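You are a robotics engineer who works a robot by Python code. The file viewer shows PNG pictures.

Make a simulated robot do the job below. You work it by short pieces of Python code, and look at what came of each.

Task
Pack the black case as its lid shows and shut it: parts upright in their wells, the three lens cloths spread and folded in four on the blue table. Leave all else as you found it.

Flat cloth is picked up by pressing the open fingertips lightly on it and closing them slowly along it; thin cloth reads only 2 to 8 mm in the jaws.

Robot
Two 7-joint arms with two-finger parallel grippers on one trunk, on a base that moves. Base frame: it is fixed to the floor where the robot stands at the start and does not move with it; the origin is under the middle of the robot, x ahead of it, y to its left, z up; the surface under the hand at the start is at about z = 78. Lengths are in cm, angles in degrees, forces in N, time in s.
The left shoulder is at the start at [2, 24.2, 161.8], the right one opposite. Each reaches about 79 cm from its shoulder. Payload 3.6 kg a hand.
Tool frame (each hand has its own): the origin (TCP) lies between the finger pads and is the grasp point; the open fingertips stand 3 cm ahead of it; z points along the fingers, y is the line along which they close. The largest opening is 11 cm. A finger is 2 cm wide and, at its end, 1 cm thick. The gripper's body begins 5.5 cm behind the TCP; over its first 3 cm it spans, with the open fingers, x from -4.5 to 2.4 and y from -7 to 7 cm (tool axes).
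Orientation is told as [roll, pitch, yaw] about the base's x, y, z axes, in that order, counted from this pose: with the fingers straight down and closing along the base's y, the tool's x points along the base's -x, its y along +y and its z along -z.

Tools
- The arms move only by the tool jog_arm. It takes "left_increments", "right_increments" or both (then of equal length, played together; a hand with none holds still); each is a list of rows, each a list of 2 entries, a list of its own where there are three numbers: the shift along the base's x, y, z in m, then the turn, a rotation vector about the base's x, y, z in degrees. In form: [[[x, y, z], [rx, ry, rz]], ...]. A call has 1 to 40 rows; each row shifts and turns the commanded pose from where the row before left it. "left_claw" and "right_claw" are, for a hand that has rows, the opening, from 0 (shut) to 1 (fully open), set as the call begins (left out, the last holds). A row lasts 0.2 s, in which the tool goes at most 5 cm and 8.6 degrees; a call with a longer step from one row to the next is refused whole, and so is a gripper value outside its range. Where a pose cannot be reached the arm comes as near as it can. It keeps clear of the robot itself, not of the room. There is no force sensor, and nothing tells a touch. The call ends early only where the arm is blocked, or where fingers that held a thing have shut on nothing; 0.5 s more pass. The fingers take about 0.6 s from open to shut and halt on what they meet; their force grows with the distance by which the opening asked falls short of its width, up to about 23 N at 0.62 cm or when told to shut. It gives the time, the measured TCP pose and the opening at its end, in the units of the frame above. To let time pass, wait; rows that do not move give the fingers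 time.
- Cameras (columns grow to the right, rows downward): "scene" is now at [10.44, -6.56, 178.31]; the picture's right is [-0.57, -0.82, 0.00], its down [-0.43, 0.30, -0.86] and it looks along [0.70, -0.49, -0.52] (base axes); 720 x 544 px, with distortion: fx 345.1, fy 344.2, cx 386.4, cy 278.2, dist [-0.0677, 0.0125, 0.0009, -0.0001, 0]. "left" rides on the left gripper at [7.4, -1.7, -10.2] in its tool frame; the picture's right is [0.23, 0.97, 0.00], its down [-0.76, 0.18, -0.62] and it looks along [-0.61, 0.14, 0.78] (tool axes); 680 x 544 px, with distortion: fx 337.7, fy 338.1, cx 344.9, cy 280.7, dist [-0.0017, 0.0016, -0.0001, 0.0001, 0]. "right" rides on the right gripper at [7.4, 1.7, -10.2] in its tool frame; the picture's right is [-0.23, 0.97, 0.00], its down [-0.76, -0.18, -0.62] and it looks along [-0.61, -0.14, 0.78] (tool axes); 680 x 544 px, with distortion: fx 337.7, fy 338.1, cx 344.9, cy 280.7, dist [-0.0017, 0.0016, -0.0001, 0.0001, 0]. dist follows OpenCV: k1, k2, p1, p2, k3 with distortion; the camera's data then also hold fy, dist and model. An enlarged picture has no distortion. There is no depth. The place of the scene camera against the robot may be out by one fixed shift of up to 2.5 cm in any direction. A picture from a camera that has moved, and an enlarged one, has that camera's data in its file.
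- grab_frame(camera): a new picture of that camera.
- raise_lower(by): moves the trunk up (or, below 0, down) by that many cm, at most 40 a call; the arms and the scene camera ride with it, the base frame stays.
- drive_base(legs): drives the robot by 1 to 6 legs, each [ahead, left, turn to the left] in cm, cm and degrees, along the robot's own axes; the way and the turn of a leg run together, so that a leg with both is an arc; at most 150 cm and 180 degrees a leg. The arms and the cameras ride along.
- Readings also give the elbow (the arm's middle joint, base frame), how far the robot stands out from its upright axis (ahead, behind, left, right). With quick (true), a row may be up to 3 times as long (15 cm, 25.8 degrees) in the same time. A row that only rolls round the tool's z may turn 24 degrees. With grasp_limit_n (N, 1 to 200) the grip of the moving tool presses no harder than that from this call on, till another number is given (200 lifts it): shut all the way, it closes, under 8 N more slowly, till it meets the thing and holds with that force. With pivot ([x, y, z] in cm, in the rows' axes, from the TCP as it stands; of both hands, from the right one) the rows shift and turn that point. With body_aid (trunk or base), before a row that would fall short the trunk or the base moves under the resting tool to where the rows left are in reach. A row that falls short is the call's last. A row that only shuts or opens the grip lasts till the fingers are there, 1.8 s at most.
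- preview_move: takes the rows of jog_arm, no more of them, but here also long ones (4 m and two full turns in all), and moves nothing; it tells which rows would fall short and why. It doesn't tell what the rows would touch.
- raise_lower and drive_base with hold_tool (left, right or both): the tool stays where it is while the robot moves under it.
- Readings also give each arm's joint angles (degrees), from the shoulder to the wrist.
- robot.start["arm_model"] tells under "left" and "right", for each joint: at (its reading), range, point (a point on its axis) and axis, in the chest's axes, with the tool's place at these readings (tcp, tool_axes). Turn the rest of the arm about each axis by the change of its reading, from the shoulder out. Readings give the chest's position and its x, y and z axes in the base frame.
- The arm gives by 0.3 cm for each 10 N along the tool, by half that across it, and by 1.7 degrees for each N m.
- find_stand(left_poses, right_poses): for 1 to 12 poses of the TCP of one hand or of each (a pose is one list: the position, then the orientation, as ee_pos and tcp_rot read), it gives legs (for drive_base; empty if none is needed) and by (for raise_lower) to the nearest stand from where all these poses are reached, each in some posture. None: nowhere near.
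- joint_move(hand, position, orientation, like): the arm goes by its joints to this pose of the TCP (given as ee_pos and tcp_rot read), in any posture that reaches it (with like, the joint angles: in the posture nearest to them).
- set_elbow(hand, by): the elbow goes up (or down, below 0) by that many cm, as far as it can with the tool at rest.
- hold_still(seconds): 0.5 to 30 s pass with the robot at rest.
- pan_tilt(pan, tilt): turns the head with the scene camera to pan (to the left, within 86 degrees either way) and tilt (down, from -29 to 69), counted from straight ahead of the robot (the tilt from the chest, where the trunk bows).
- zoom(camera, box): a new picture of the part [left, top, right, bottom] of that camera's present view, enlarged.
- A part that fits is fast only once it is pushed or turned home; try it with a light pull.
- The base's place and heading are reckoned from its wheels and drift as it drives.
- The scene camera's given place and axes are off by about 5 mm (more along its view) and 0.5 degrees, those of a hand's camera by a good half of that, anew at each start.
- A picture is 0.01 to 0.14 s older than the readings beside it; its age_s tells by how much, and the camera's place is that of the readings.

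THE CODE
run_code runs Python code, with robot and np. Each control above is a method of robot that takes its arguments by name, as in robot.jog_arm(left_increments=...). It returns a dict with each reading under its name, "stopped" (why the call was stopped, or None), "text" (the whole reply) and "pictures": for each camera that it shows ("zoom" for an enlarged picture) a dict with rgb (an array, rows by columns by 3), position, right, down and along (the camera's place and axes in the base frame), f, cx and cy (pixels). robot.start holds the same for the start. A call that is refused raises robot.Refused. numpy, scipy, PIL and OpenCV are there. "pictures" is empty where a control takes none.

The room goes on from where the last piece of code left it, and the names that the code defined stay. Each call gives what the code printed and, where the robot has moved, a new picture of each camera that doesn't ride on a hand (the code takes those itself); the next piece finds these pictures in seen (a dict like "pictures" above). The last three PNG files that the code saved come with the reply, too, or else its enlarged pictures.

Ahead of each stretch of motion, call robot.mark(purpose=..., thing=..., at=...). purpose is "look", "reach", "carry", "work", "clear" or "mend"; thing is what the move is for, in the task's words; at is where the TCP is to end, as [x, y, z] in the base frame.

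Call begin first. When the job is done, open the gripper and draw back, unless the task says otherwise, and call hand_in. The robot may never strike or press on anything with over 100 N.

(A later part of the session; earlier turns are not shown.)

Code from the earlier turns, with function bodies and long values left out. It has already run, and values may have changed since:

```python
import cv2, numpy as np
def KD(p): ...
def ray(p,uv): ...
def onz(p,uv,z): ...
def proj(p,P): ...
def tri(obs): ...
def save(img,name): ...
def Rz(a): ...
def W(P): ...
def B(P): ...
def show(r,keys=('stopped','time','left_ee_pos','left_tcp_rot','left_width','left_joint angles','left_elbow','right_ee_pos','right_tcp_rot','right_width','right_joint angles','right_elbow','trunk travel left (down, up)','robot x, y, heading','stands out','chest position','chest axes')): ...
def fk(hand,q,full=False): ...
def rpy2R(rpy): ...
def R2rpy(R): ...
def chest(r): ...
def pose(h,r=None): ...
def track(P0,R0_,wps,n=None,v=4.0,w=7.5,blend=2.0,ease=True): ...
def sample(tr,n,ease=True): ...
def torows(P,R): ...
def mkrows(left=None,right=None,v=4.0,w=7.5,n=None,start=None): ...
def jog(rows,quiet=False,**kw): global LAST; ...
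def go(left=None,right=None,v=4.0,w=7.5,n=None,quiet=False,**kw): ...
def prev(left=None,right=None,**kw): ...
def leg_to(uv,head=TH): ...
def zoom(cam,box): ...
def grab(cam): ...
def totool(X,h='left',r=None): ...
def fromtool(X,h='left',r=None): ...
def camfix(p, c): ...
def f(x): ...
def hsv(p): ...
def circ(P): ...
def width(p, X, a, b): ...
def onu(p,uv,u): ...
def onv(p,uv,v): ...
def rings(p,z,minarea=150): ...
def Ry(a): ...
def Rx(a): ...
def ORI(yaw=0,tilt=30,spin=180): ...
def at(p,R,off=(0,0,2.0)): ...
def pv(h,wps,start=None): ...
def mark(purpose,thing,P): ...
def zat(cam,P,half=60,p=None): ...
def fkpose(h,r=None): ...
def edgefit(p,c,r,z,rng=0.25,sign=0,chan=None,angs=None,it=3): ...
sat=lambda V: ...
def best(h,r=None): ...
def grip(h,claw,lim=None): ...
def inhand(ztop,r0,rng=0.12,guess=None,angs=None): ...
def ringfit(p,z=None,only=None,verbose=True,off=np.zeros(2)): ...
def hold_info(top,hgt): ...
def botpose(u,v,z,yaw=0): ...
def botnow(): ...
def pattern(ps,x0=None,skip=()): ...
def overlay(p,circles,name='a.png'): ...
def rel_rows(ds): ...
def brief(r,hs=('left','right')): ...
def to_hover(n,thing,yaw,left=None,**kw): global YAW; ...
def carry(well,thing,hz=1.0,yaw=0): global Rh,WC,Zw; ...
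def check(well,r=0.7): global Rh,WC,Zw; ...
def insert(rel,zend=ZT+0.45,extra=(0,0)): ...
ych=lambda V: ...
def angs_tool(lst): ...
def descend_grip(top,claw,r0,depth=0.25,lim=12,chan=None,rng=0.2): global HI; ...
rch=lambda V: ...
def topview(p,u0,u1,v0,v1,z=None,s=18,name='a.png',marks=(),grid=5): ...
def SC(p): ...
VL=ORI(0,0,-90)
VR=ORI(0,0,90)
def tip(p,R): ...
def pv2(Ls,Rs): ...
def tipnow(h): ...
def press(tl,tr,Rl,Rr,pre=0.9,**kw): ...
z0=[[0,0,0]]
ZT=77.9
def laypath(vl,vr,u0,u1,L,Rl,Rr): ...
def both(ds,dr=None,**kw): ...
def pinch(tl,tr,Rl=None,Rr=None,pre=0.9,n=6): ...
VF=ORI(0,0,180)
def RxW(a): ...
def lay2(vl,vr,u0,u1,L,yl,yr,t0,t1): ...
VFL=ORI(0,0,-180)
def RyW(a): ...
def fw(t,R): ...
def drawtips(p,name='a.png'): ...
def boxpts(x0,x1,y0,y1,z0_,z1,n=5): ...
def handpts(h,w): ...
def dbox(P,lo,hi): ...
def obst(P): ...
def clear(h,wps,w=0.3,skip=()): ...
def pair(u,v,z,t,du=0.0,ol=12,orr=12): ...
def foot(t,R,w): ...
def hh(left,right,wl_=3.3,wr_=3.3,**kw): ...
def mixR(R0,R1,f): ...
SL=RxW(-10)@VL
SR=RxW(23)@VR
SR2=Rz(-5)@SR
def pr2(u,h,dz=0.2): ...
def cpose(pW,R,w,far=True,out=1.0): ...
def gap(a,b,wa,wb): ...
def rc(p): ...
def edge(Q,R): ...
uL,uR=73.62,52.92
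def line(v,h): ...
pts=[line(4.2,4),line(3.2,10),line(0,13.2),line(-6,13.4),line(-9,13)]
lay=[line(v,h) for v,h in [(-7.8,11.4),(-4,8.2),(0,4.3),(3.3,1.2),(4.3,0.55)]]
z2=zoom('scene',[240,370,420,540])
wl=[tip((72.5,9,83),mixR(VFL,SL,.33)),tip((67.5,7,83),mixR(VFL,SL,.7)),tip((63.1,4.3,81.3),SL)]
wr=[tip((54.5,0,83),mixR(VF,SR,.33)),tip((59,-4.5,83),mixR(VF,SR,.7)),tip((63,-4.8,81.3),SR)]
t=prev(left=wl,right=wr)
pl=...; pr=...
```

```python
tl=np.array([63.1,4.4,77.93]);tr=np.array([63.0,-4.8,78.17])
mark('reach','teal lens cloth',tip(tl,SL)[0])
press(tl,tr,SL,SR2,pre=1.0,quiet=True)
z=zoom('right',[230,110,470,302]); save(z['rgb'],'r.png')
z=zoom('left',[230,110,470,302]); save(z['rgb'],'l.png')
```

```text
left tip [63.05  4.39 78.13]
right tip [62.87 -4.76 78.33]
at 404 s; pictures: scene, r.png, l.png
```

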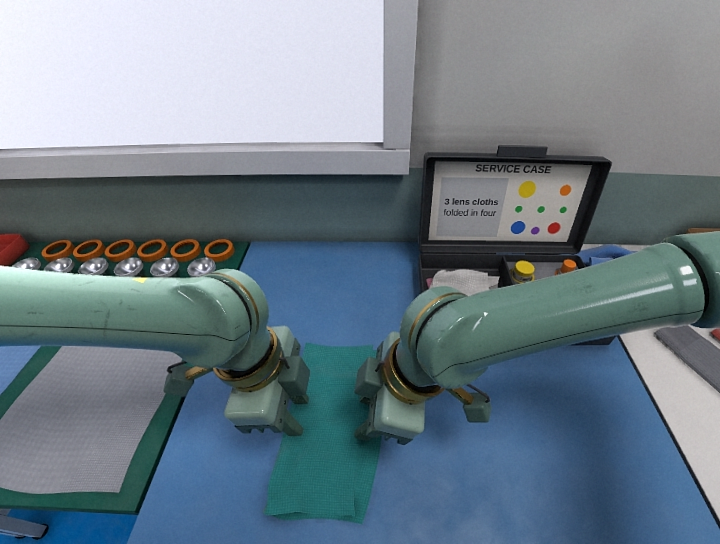

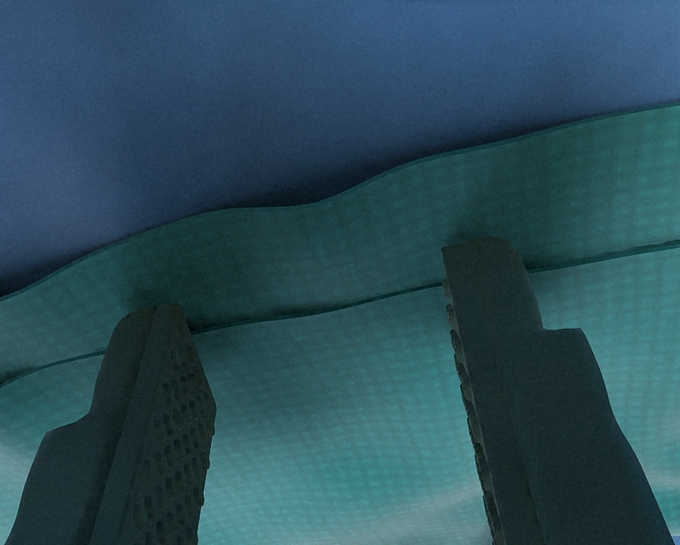

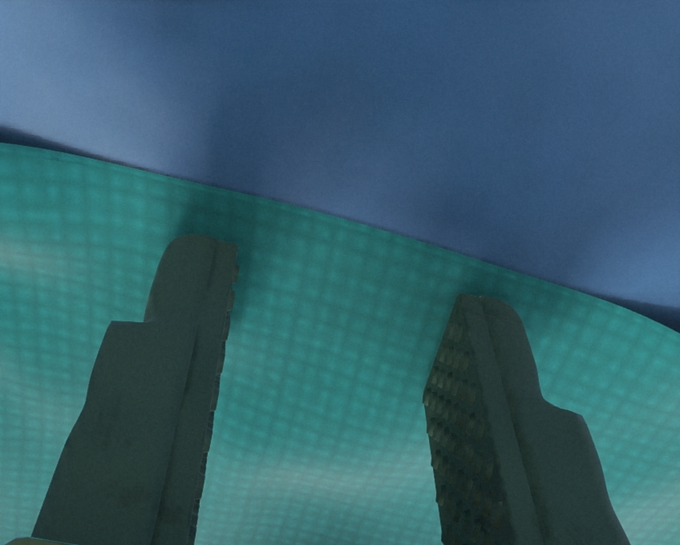

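```python
r=both(z0*9,left_claw=0,right_claw=0,grasp_limit_n=7.5)
z=zoom('right',[230,110,470,302]); save(z['rgb'],'r.png')
z=zoom('left',[230,110,470,302]); save(z['rgb'],'l.png')
z2=zoom('scene',[220,330,440,540]); save(z2['rgb'],'z2.png')
```

```text
left W [63.07  4.89 81.07] rpyW [ -0.2  -9.9 -89.9] w 0.34 q [  97   42 -108  118  100  -75    9] elb [ 55.  34. 109.]
right W [62.77 -5.93 81.07] rpyW [ -0.2 -23.1  84.9] w 0.23 q [  98   19 -111  109   89  -56   25] elb [ 61. -40. 109.]
at 408 s; pictures: scene, r.png, l.png, z2.png
```

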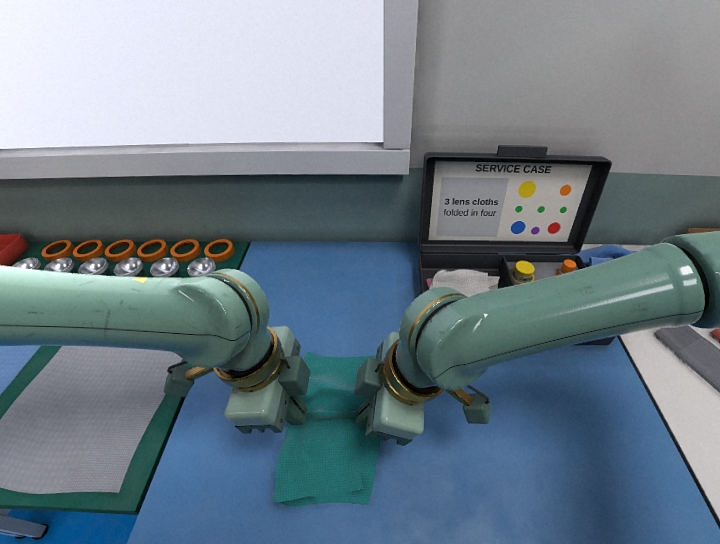

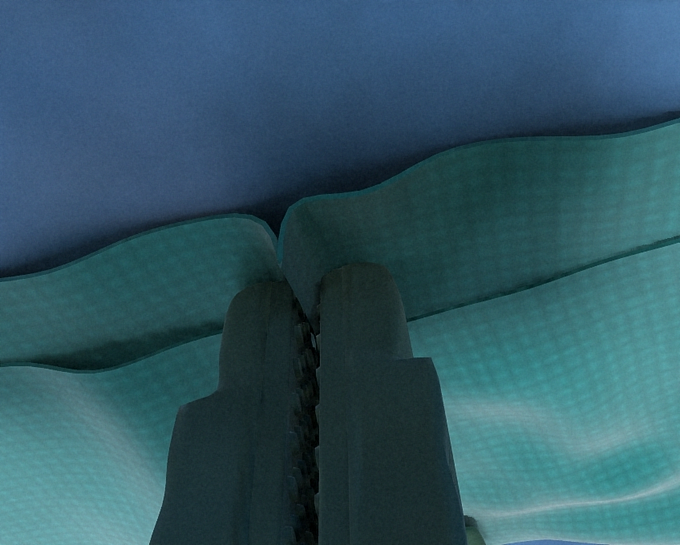

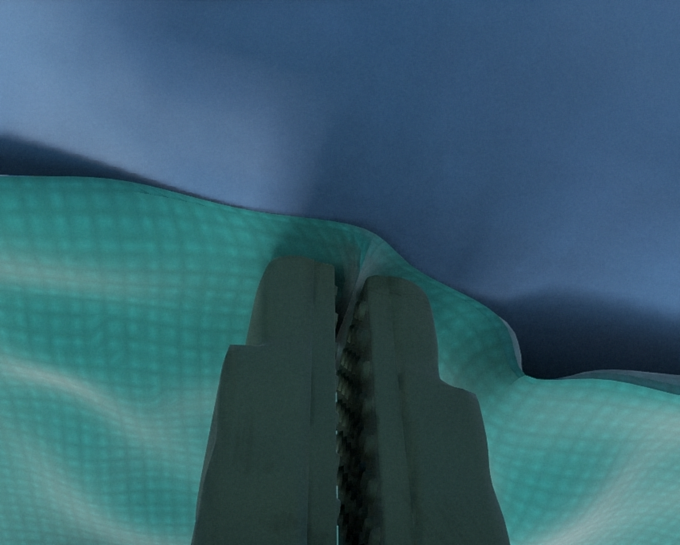

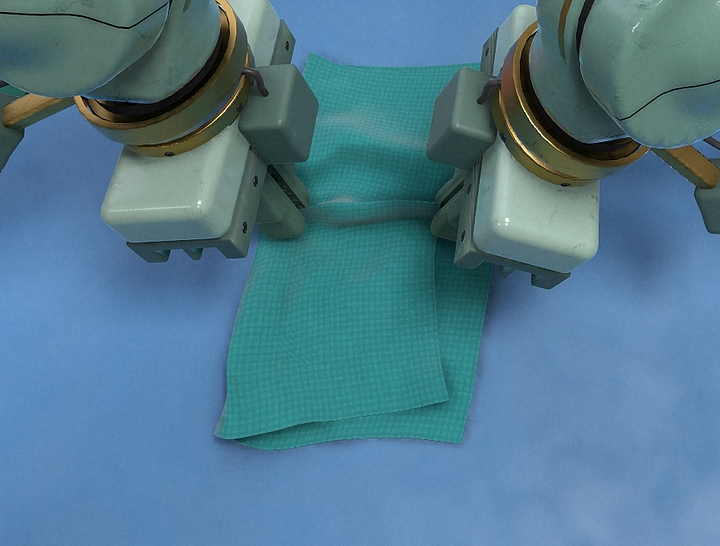

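```python
def pr3(u,h,t_=0,dz=0.2): return tip((u,4.4,ZT+h),fw(t_,SL)),tip((u-0.1,-4.8,ZT+h+dz),fw(t_,SR2))
pts=[pr3(63.05,0.3),pr3(63,3),pr3(63,9),pr3(61.5,13,-4),pr3(55.5,13.3,-12)]
lay=[pr3(u,h,t_) for u,h,t_ in [(55.5,11.3,-18),(57.5,9.9,-23),(61,8.6,-28),(65,5.6,-30),(68,2.6,-30),(70,1.6,-28),(71.5,1.4,-25)]]
t=pv2([a for a,b in pts+lay],[b for a,b in pts+lay])
if 'every row' in t:
    mark('work','teal lens cloth',pts[-1][0][0])
    r=both(z0,left_claw=0,right_claw=0,grasp_limit_n=17,quiet=True)
    r=go(left=[a for a,b in pts[1:]],right=[b for a,b in pts[1:]],v=2.6)
    z=zoom('right',[180,20,520,292]); save(z['rgb'],'r.png')
    z=zoom('left',[180,20,520,292]); save(z['rgb'],'l.png')
    z2=zoom('scene',[180,330,460,540]); save(z2['rgb'],'z2.png')
```

```text
every row is in reach
left W [56.1   4.96 93.95] rpyW [-12.1 -10.  -87.8] w 0.18 q [ 115   46 -103  130  133  -87   16] elb [ 53.  36. 116.]
right W [55.99 -5.93 94.01] rpyW [ 13.  -21.4  80.5] w 0.23 q [ 114   22 -103  121  120  -62   28] elb [ 60. -42. 117.]
at 413 s; pictures: scene, r.png, l.png, z2.png
```

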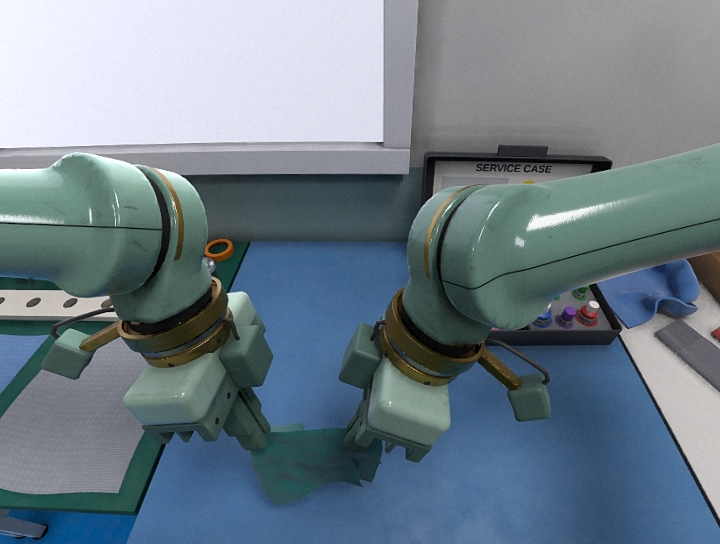

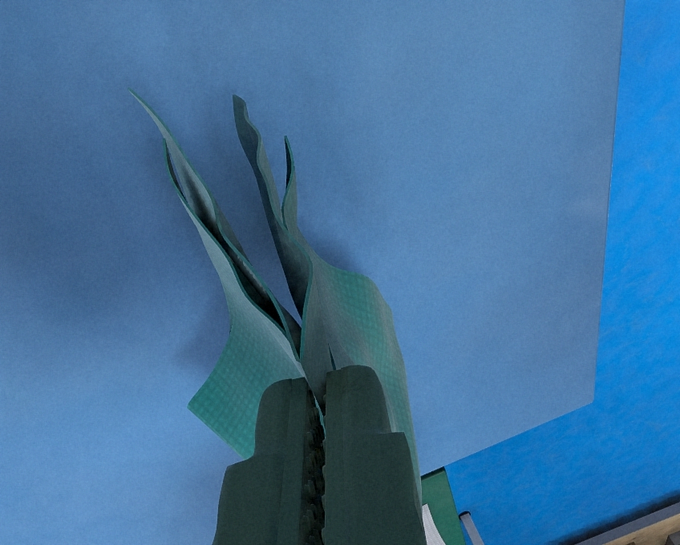

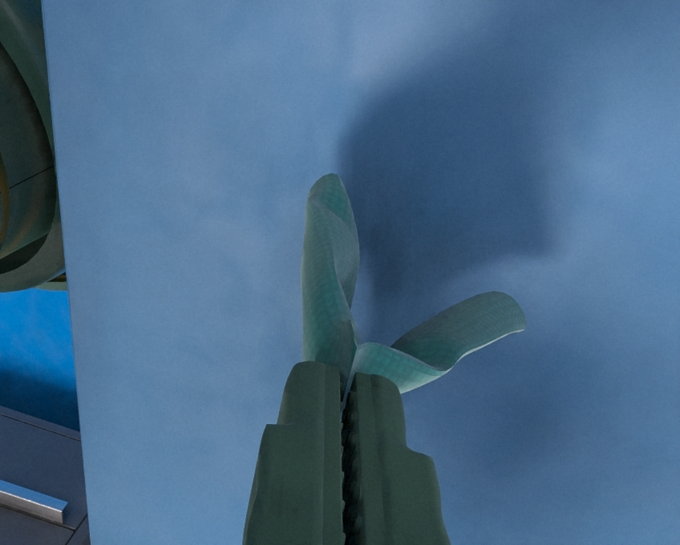

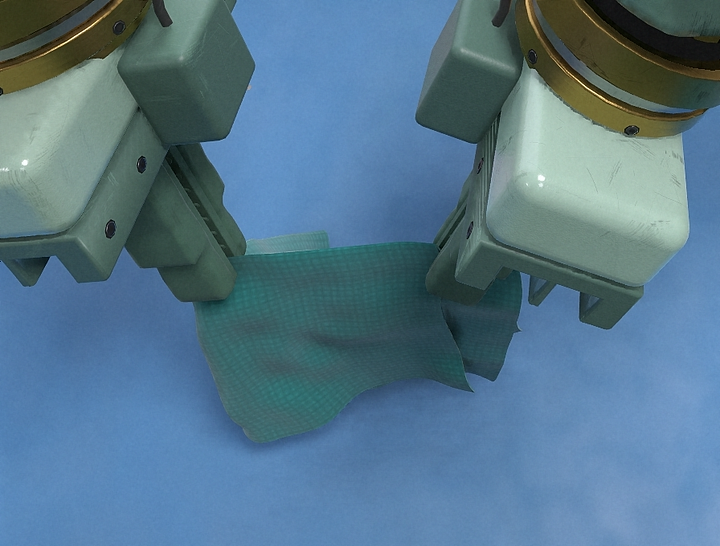

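```python
zr=zoom('right',[180,20,520,292]);zl=zoom('left',[180,20,520,292]);zs=SC(z2)
for obs in [[(zs,(328,233)),(zr,(188,406))],[(zl,(524,328)),(zr,(188,406))],[(zl,(497,293)),(zs,(245,240))],[(zl,(445,370)),(zr,(188,406))],[(zl,(328,175)),(zs,(258,443))],[(zr,(130,90)),(zs,(521,331))],[(zr,(235,96)),(zs,(495,380))],[(zr,(286,137)),(zs,(473,391))]]:
    X,res=tri(obs);print(np.round(W(X),1),np.round(res,2))
print(tipnow('left'),tipnow('right'))
z=zoom('left',[310,130,470,258]); save(z['rgb'],'l.png')
```

```text
[60.9  2.8 81.6] [0.18 0.18]
[60.7  2.8 81.6] [0.36 0.36]
[58.7  5.6 85.6] [0.14 0.14]
[59.4  1.2 83.2] [1.11 1.11]
[52.3  4.7 79.3] [0.21 0.21]
[57.1 -7.1 79.1] [0.18 0.18]
[54.6 -6.  79.9] [0. 0.]
[53.7 -5.1 81.5] [0.04 0.04]
[55.46  4.43 91.05] [55.47 -4.77 91.32]
at 413 s; pictures: l.png
```

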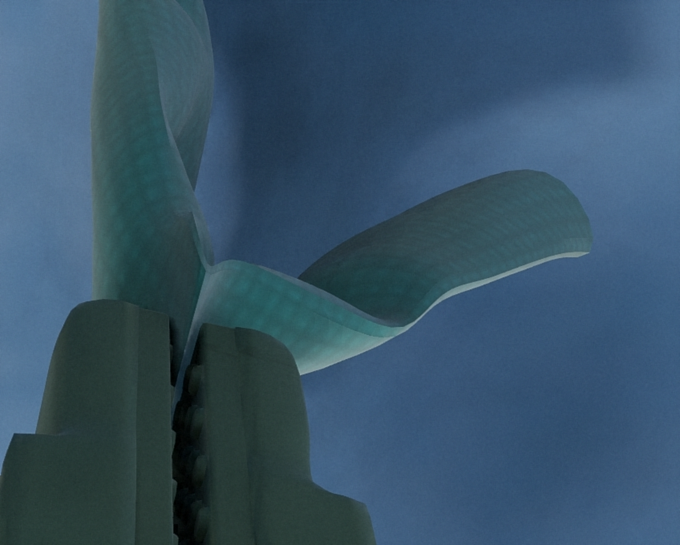

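```python
pts=[pr3(u,h,t_) for u,h,t_ in [(62,13.8,-2),(70,14,10),(75.3,13.5,18),(75,11.8,21),(72.5,9.8,25),(69.5,6.8,29),(66.8,3.0,30),(65,1.7,28),(63,1.4,25)]]
print(gap(pts[-1][0],pts[-1][1],.3,.3))
t=pv2([a for a,b in pts],[b for a,b in pts])
if 'every row' in t:
    mark('work','teal lens cloth',pts[-1][0][0])
    r=go(left=[a for a,b in pts[:3]],right=[b for a,b in pts[:3]],v=3.0,quiet=True)
    r=go(left=[a for a,b in pts[3:]],right=[b for a,b in pts[3:]],v=2.2)
    z=zoom('right',[0,40,480,424]); save(z['rgb'],'r.png')
    z=zoom('left',[200,40,680,424]); save(z['rgb'],'l.png')
    z2=zoom('scene',[230,310,430,470]); save(z2['rgb'],'z2.png')
```

```text
{}
every row is in reach
left W [61.66  4.98 81.97] rpyW [ 25.4  -9.4 -94.3] w 0.18 q [  91   47 -109  137   61  -83   34] elb [ 53.  36. 106.]
right W [61.58 -5.92 81.98] rpyW [-27.2 -22.9  95.6] w 0.23 q [  96   18 -114  124   54  -75   56] elb [ 61. -40. 107.]
at 417 s; pictures: scene, r.png, l.png, z2.png
```

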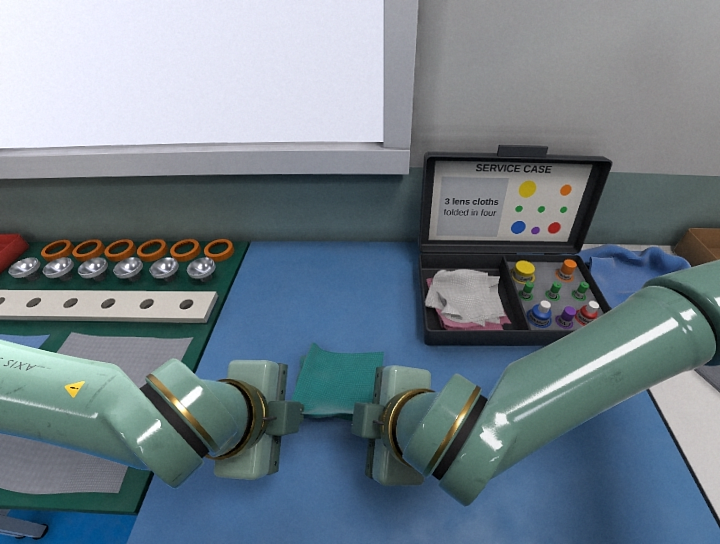

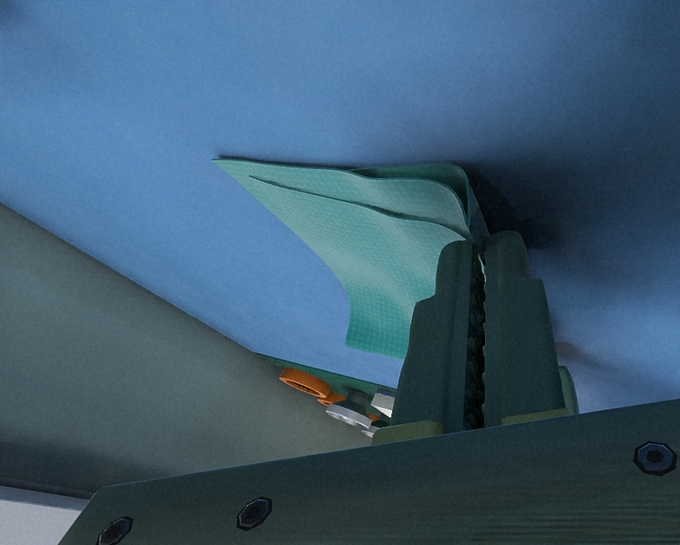

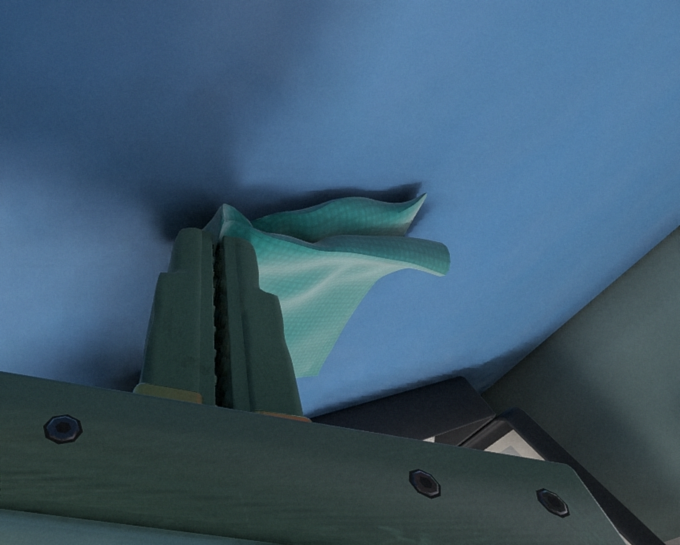

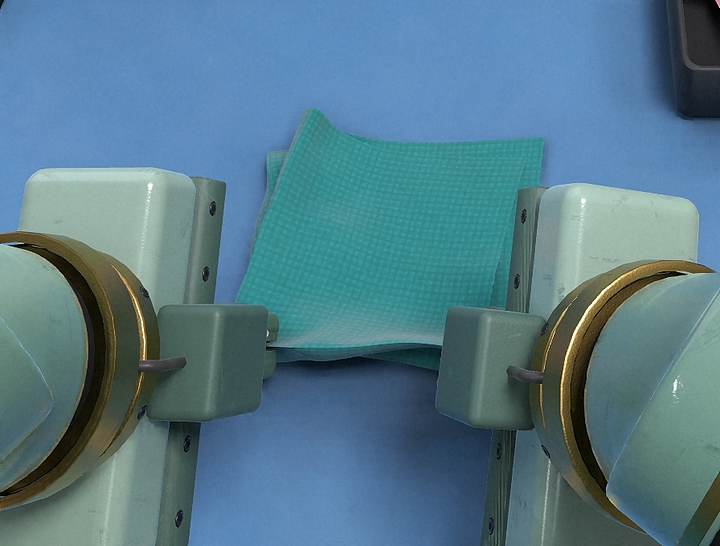

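```python
mark('clear','teal lens cloth',B((62.5,4.4,85)))
pts=[pr3(62.7,1.7,24),pr3(62.2,2.6,20),pr3(62,4.6,10),pr3(62.6,4.6,0)]
r=go(left=[a for a,b in pts],right=[b for a,b in pts],v=1.6,left_claw=0.22,right_claw=0.22)
LAST=robot.hold_still(seconds=1.0)
z2=zoom('scene',[240,310,420,460]); save(z2['rgb'],'z2.png')
pl=grab('left'); topview(pl,56,78,-11,11,s=36,name='l.png',grid=2,z=78.3)
pr=grab('right'); topview(pr,56,78,-11,11,s=36,name='r.png',grid=2,z=78.3)
```

```text
left W [62.69  4.88 85.5 ] rpyW [  0.1  -9.8 -89.8] w 2.39 q [ 103   44 -106  122  106  -79   12] elb [ 55.  35. 111.]
right W [62.43 -6.   85.43] rpyW [ -0.1 -22.8  85.1] w 2.42 q [ 104   20 -109  113   95  -59   27] elb [ 61. -41. 112.]
at 420 s; pictures: scene, z2.png, l.png, r.png
```

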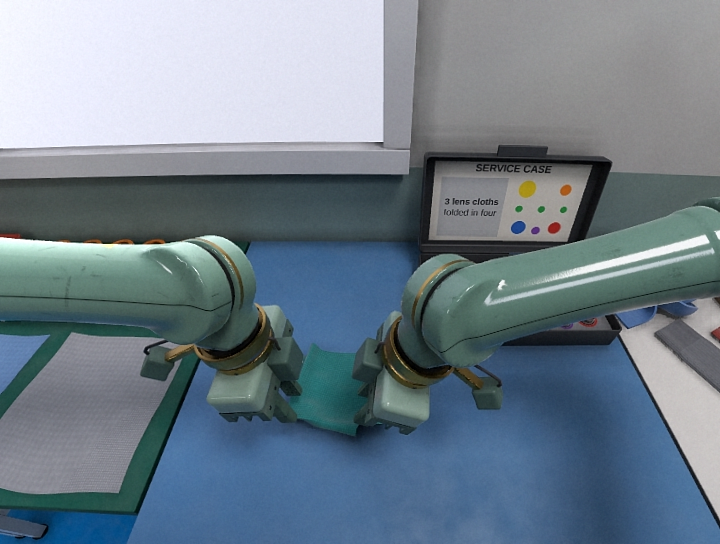

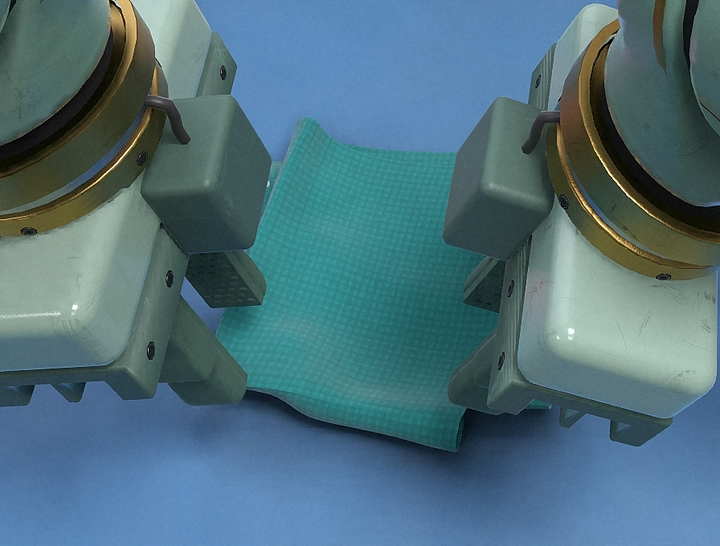

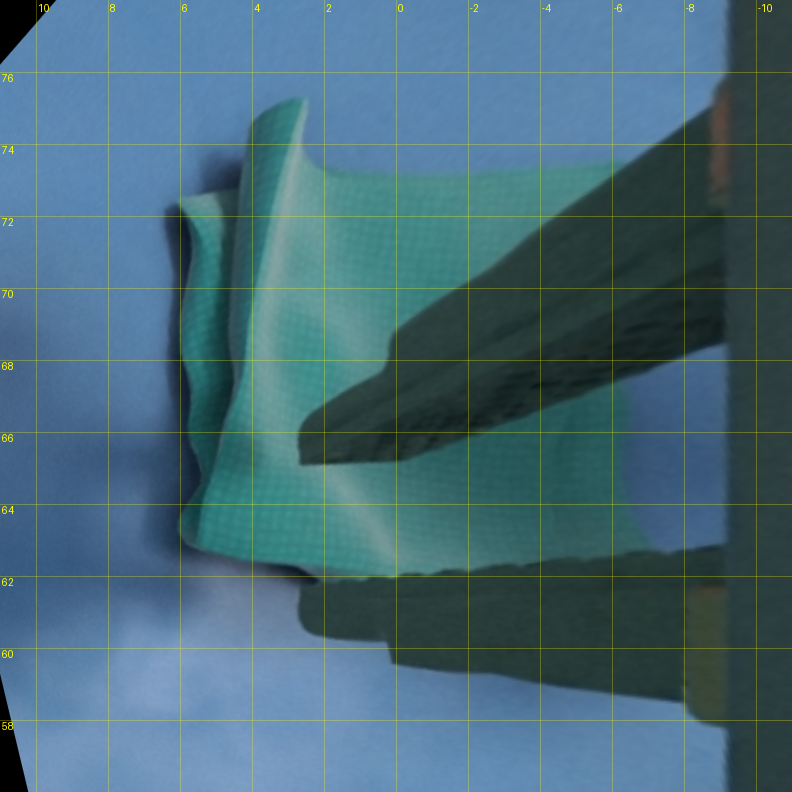

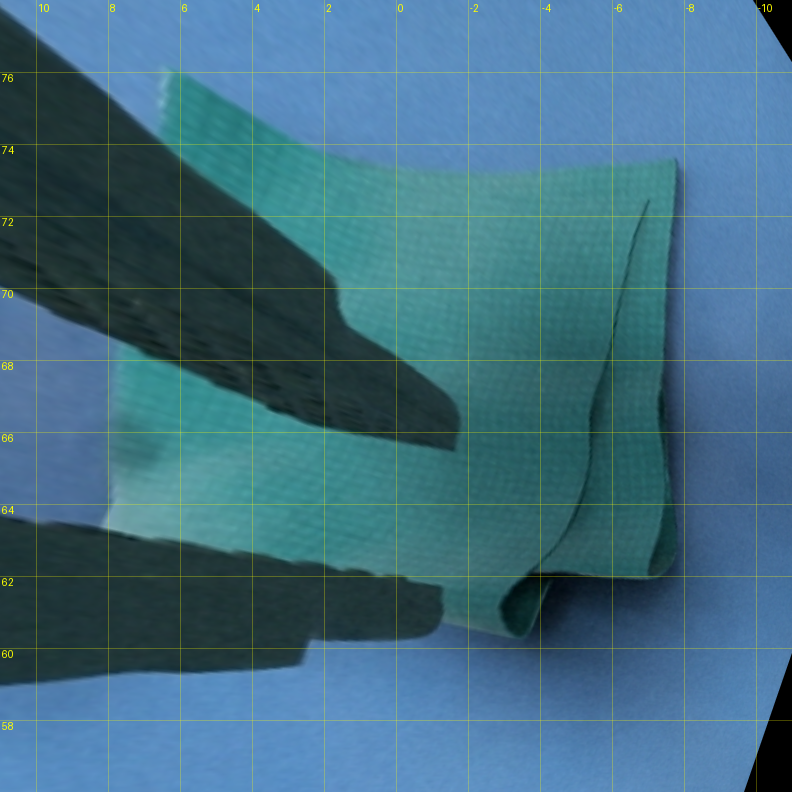

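```python
TL2=Rz(-10)@RxW(-12)@VL; TR2=Rz(-10)@RxW(22)@VR
tl=np.array([63.15,3.9,77.97]);tr=np.array([62.65,-4.35,78.17])
print(gap(tip(tl,TL2),tip(tr,TR2),4,4.8))
P,R=tip(tr,TR2);print(np.round(W(P+np.array([[1,2.4,3],[1,-2.4,3],[1,3.4,3],[1,-3.4,3]])@R.T),2))
mark('reach','teal lens cloth',tip(tl,TL2)[0])
press(tl,tr,TL2,TR2,pre=2.0,quiet=True,left_claw=0.36,right_claw=0.43)
print(LAST['stopped'],LAST['left_width'],LAST['right_width'])
z=zoom('right',[200,90,500,330]); save(z['rgb'],'r.png')
z=zoom('left',[200,90,500,330]); save(z['rgb'],'l.png')
```

```text
{}
[[60.13 -4.85 77.8 ]
 [64.85 -5.68 77.8 ]
 [59.14 -4.67 77.8 ]
 [65.84 -5.85 77.8 ]]
left tip [63.15  3.88 78.16]
right tip [62.62 -4.26 78.39]
None 3.98 4.73
at 421 s; pictures: scene, r.png, l.png
```

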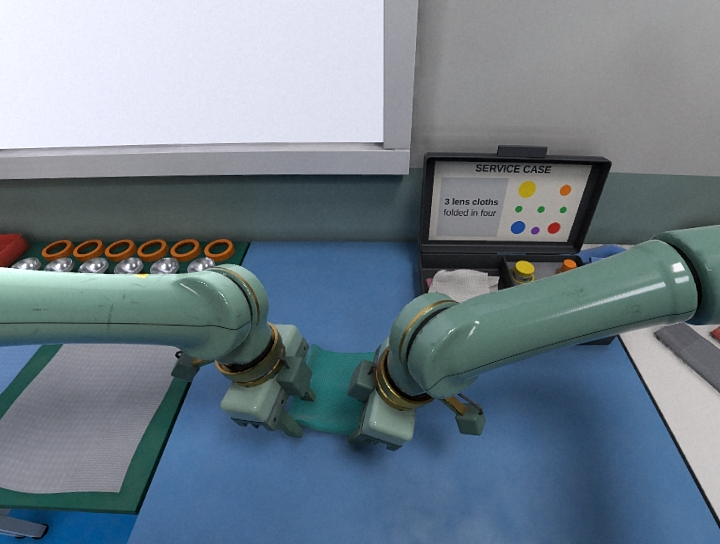

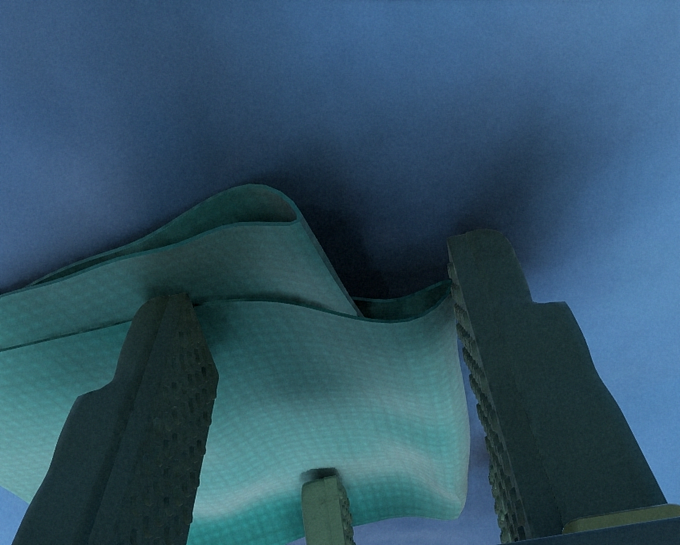

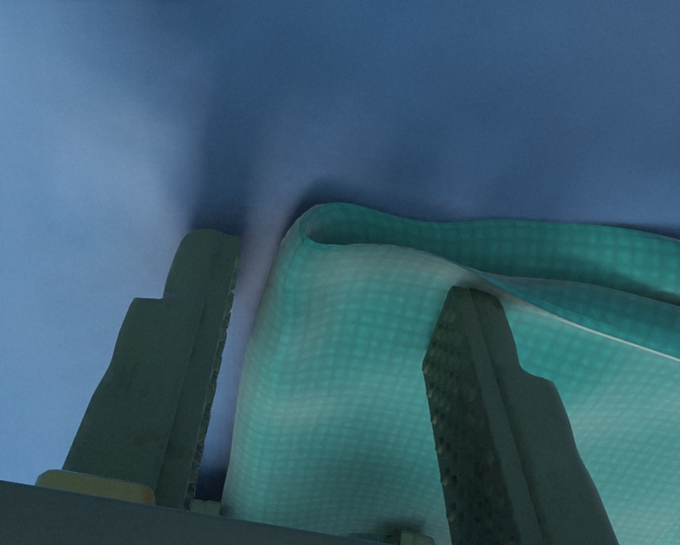

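```python
r=both(z0*10,left_claw=0,right_claw=0,grasp_limit_n=7.8)
z=zoom('right',[200,90,500,330]); save(z['rgb'],'r.png')
z=zoom('left',[200,90,500,330]); save(z['rgb'],'l.png')
z2=zoom('scene',[240,310,420,460]); save(z2['rgb'],'z2.png')
```

```text
left W [63.19  4.5  81.1 ] rpyW [   0.3  -12.1 -100.5] w 0.31 q [  95   43 -105  117  102  -75   -4] elb [ 55.  35. 108.]
right W [62.41 -5.39 81.16] rpyW [  0.1 -22.2  80.1] w 0.55 q [ 100   17 -112  110   87  -56   34] elb [ 61. -39. 109.]
at 426 s; pictures: scene, r.png, l.png, z2.png
```

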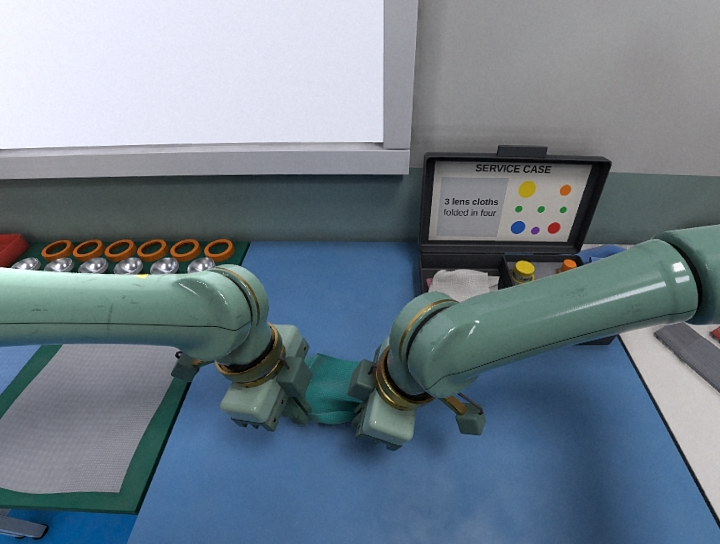

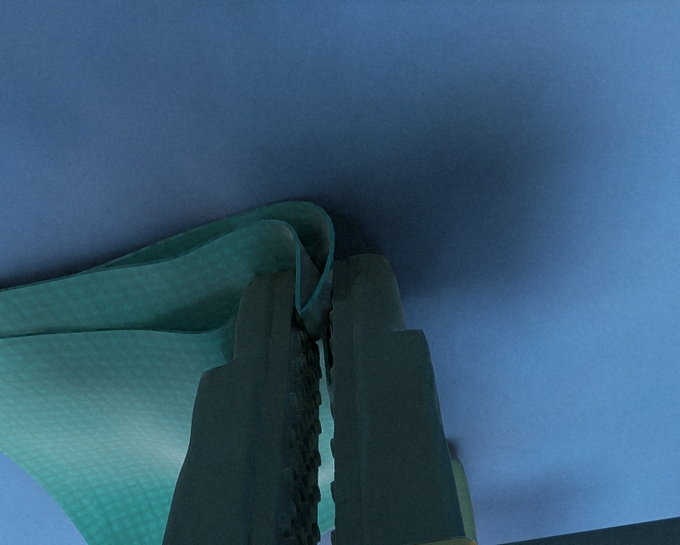

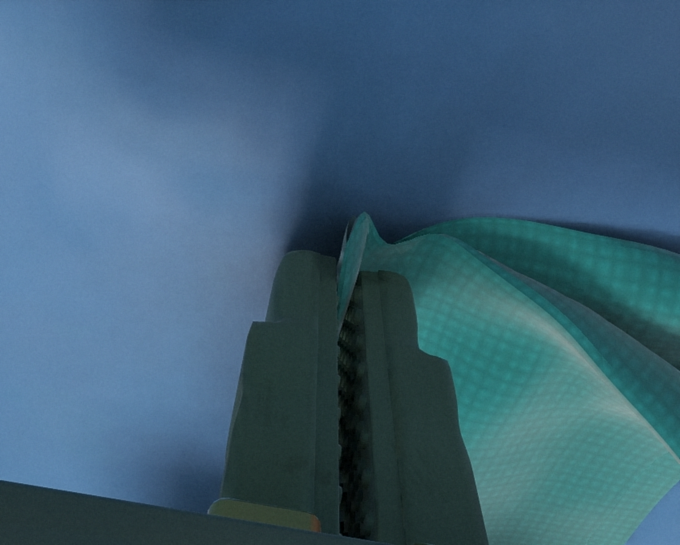

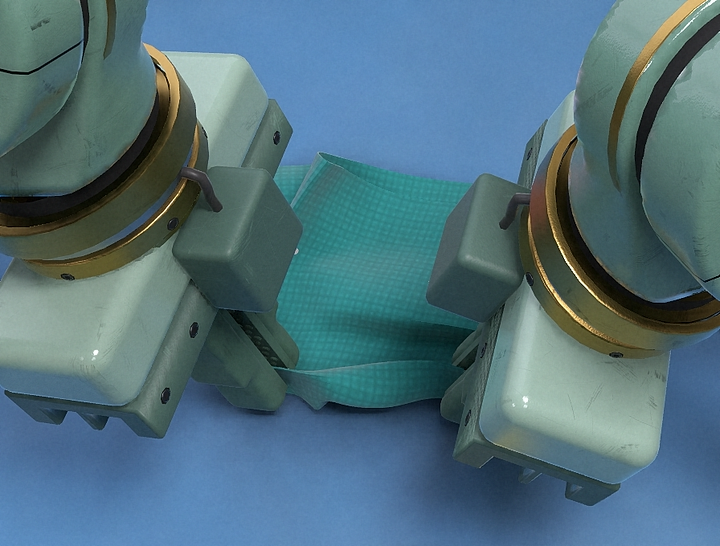

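```python
sep=8.35
def pair2(u,v,z,t_,du=0.0,ol=12,orr=13,yaw=0): return tip((u,v,z),fw(t_,Rz(yaw)@RxW(-ol)@VL)),tip((u+du,v-sep,z),fw(t_,Rz(yaw)@RxW(orr)@VR))
pts=[pair2(63.3,3.9,81,0,du=-0.5,orr=21,yaw=-10),pair2(64.3,3.6,87.5,2,du=-0.4,orr=19,yaw=-8),pair2(66.5,1,92.3,5,du=-0.2,ol=11,orr=17,yaw=-5),pair2(72,-8.5,94.2,9,ol=11,orr=15,yaw=-3),pair2(78.5,-15.5,94.4,13,ol=11,orr=14,yaw=-2),pair2(83,-17.1,94.2,17,ol=11,orr=14,yaw=-2)]
print(gap(pts[-1][0],pts[-1][1],0.5,0.6))
clear('left',[pose('left')]+[a for a,b in pts],w=.5);clear('right',[pose('right')]+[b for a,b in pts],w=.5)
t=pv2([a for a,b in pts],[b for a,b in pts])
if 'every row' in t:
    mark('carry','teal lens cloth',B((80,-17.1,83)))
    r=both([[0,0,0.1],[0,0,0.1]],left_claw=0,right_claw=0,grasp_limit_n=18)
    r=go(left=[a for a,b in pts],right=[b for a,b in pts],v=2.7)
    z=zoom('right',[180,20,520,292]); save(z['rgb'],'r.png')
    z=zoom('left',[180,20,520,292]); save(z['rgb'],'l.png')
    z2=zoom('scene',[400,200,600,350]); save(z2['rgb'],'z2.png')
```

```text
{('body', 'body'): 3.3}
left {('finger', 'table'): 0.1}
right {('finger', 'table'): 0.2}
every row is in reach
left W [63.21  4.52 81.13] rpyW [   0.3  -12.3 -100.5] w 0.26 q [  95   43 -105  117  102  -75   -5] elb [ 55.  35. 108.]
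right W [62.4  -5.35 81.2 ] rpyW [  0.2 -22.5  80.2] w 0.29 q [ 100   17 -112  110   87  -56   34] elb [ 61. -40. 109.]
left W [ 82.14 -16.62  96.81] rpyW [ 16.8  -9.8 -95. ] w 0.26 q [110  -3 -96  61 114 -84  -5] elb [ 61.  11. 115.]
right W [ 82.16 -26.25  96.9 ] rpyW [-17.7 -13.7  92.1] w 0.29 q [ 113   40 -101   91  115  -76  -18] elb [ 56. -51. 116.]
at 432 s; pictures: scene, r.png, l.png, z2.png
```

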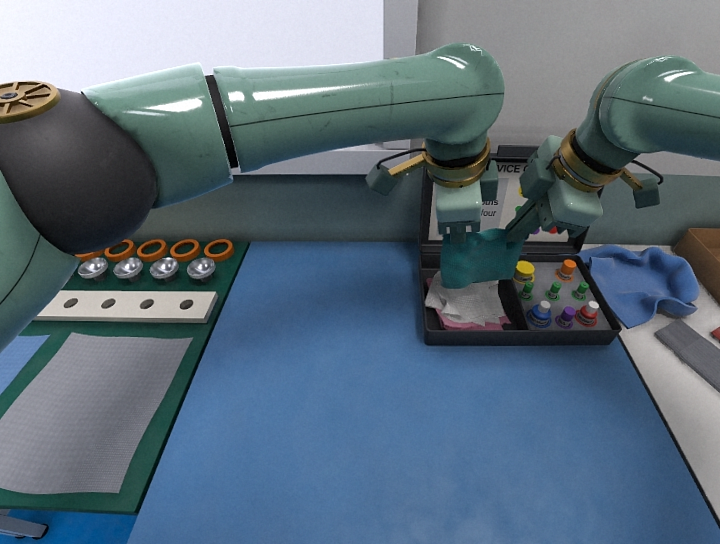

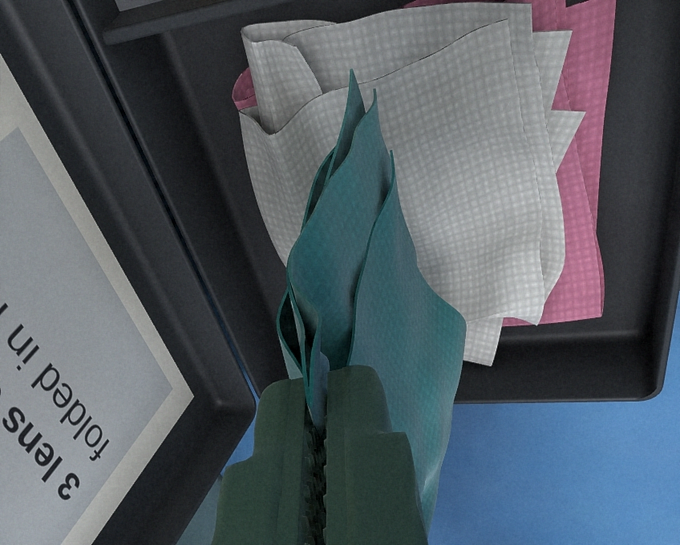

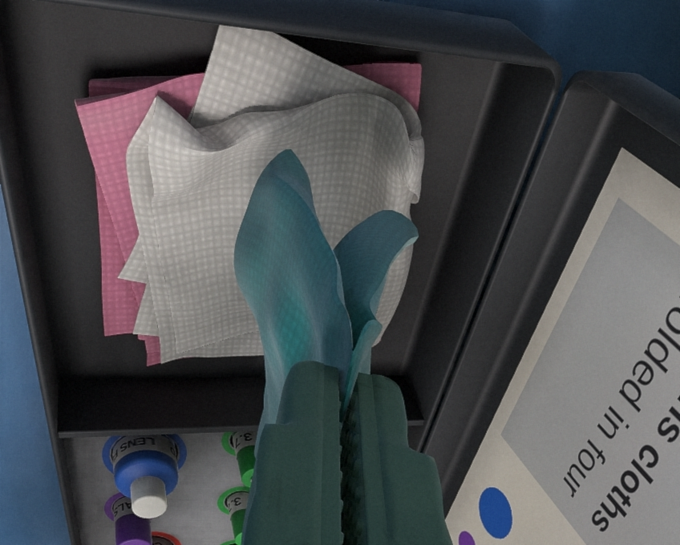

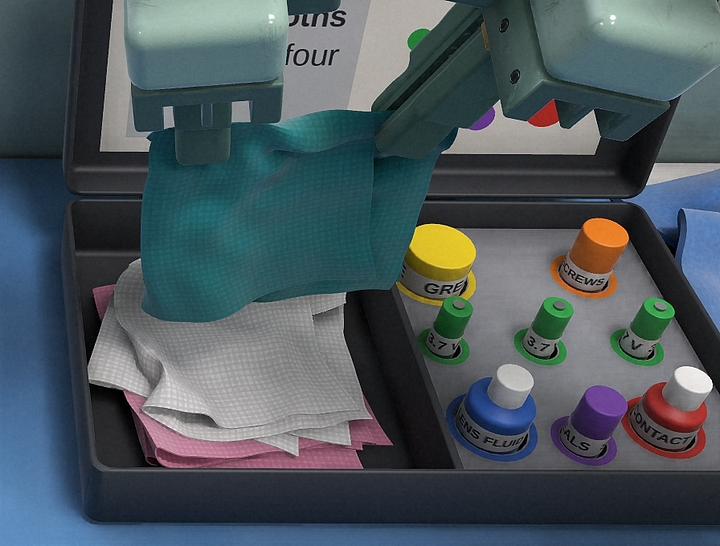

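```python
zr=zoom('right',[180,20,520,292]);zl=zoom('left',[180,20,520,292]);zs=SC(z2)
for obs in [[(zs,(143,310)),(zl,(289,150))],[(zs,(200,322)),(zr,(466,320))],[(zl,(236,265)),(zr,(466,320))],[(zs,(372,290)),(zr,(391,150))],[(zs,(397,286)),(zr,(375,90))],[(zs,(400,275)),(zr,(352,69))],[(zl,(417,236)),(zr,(287,262))],[(zs,(458,128)),(zr,(290,275))]]:
    X,res=tri(obs);print(np.round(W(X),1),np.round(res,2))
for zz in (82,84,86): print(np.round(W(onz(zl,(417,236),zz)),1),np.round(W(onz(zr,(352,69),zz)),1))
print(tipnow('left'),tipnow('right'))
```

```text
[ 84.5 -16.7  82.1] [0.19 0.19]
[ 82.2 -19.3  83.5] [0.31 0.31]
[ 82.4 -19.7  83.7] [0.39 0.39]
[ 83.1 -26.9  85.3] [0.03 0.03]
[ 83.4 -28.3  85.1] [0.12 0.12]
[ 84.  -28.7  85. ] [0.28 0.28]
[ 90.5 -20.2  79.8] [0.43 0.43]
[ 83.4 -28.6  94. ] [0.47 0.47]
[ 89.9 -19.2  82. ] [ 84.8 -27.9  82. ]
[ 88.9 -18.1  84. ] [ 84.1 -28.6  84. ]
[ 87.9 -17.1  86. ] [ 83.5 -29.3  86. ]
[ 82.95 -17.19  94.05] [ 83.03 -25.52  94.14]
at 432 s; pictures: 835_zoom.png, 836_zoom.png
```

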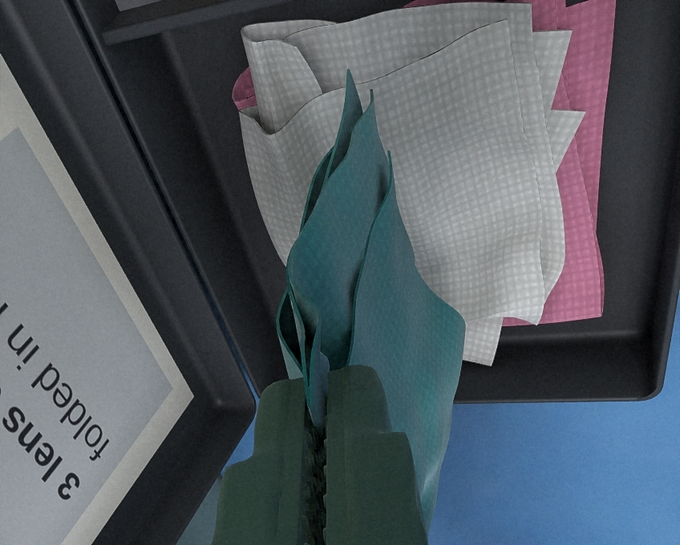

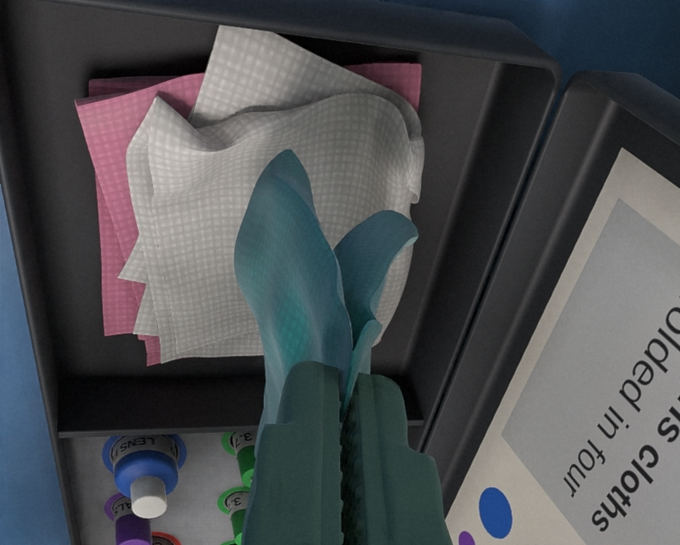

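```python
vl=-16.45
pts=[pair2(u,vl,z,t_,ol=10,orr=13,yaw=-1) for u,z,t_ in [(87.5,93.8,23),(89.6,92.2,27),(89.6,90.2,28),(88.2,88.4,29),(85.5,86.7,29),(82.5,84.3,28),(80.3,82.0,26),(79.3,80.9,24)]]
clear('left',[pose('left')]+[a for a,b in pts],w=.5);clear('right',[pose('right')]+[b for a,b in pts],w=.5)
clear('left',[pts[-1][0]]*2,w=2.3);clear('right',[pts[-1][1]]*2,w=2.3)
print(gap(pts[-1][0],pts[-1][1],2.3,2.3))
t=pv2([a for a,b in pts],[b for a,b in pts])
```

```text
left {('finger', 'front'): 1.5, ('finger', 'left'): 1.3}
right {('finger', 'front'): 1.5}
left {('finger', 'front'): 0.6, ('finger', 'left'): 1.2}
right {('finger', 'front'): 0.6}
{('body', 'body'): 2.9}
every row is in reach
at 432 s; pictures: scene
```

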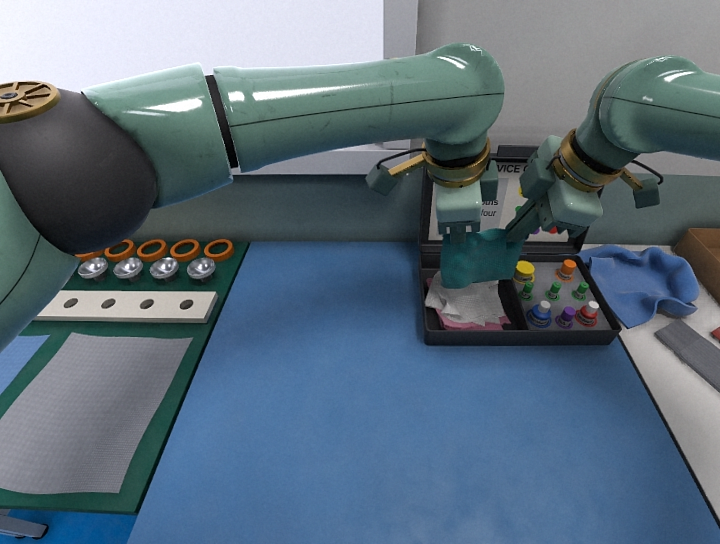

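```python
mark('carry','teal lens cloth',pts[-1][0][0])
r=go(left=[a for a,b in pts],right=[b for a,b in pts],v=1.8)
z=zoom('right',[0,40,480,424]); save(z['rgb'],'r.png')
z=zoom('left',[200,40,680,424]); save(z['rgb'],'l.png')
z2=zoom('scene',[400,230,600,380]); save(z2['rgb'],'z2.png')
```

```text
left W [ 78.13 -15.85  83.66] rpyW [ 24.4  -9.  -94.8] w 0.26 q [ 101    1 -109   78   86  -67   13] elb [ 61.  13. 110.]
right W [ 78.07 -25.4   83.54] rpyW [-24.4 -12.6  94.6] w 0.29 q [  99   44 -106  104   81  -59   -6] elb [ 55. -52. 109.]
at 436 s; pictures: scene, r.png, l.png, z2.png
```

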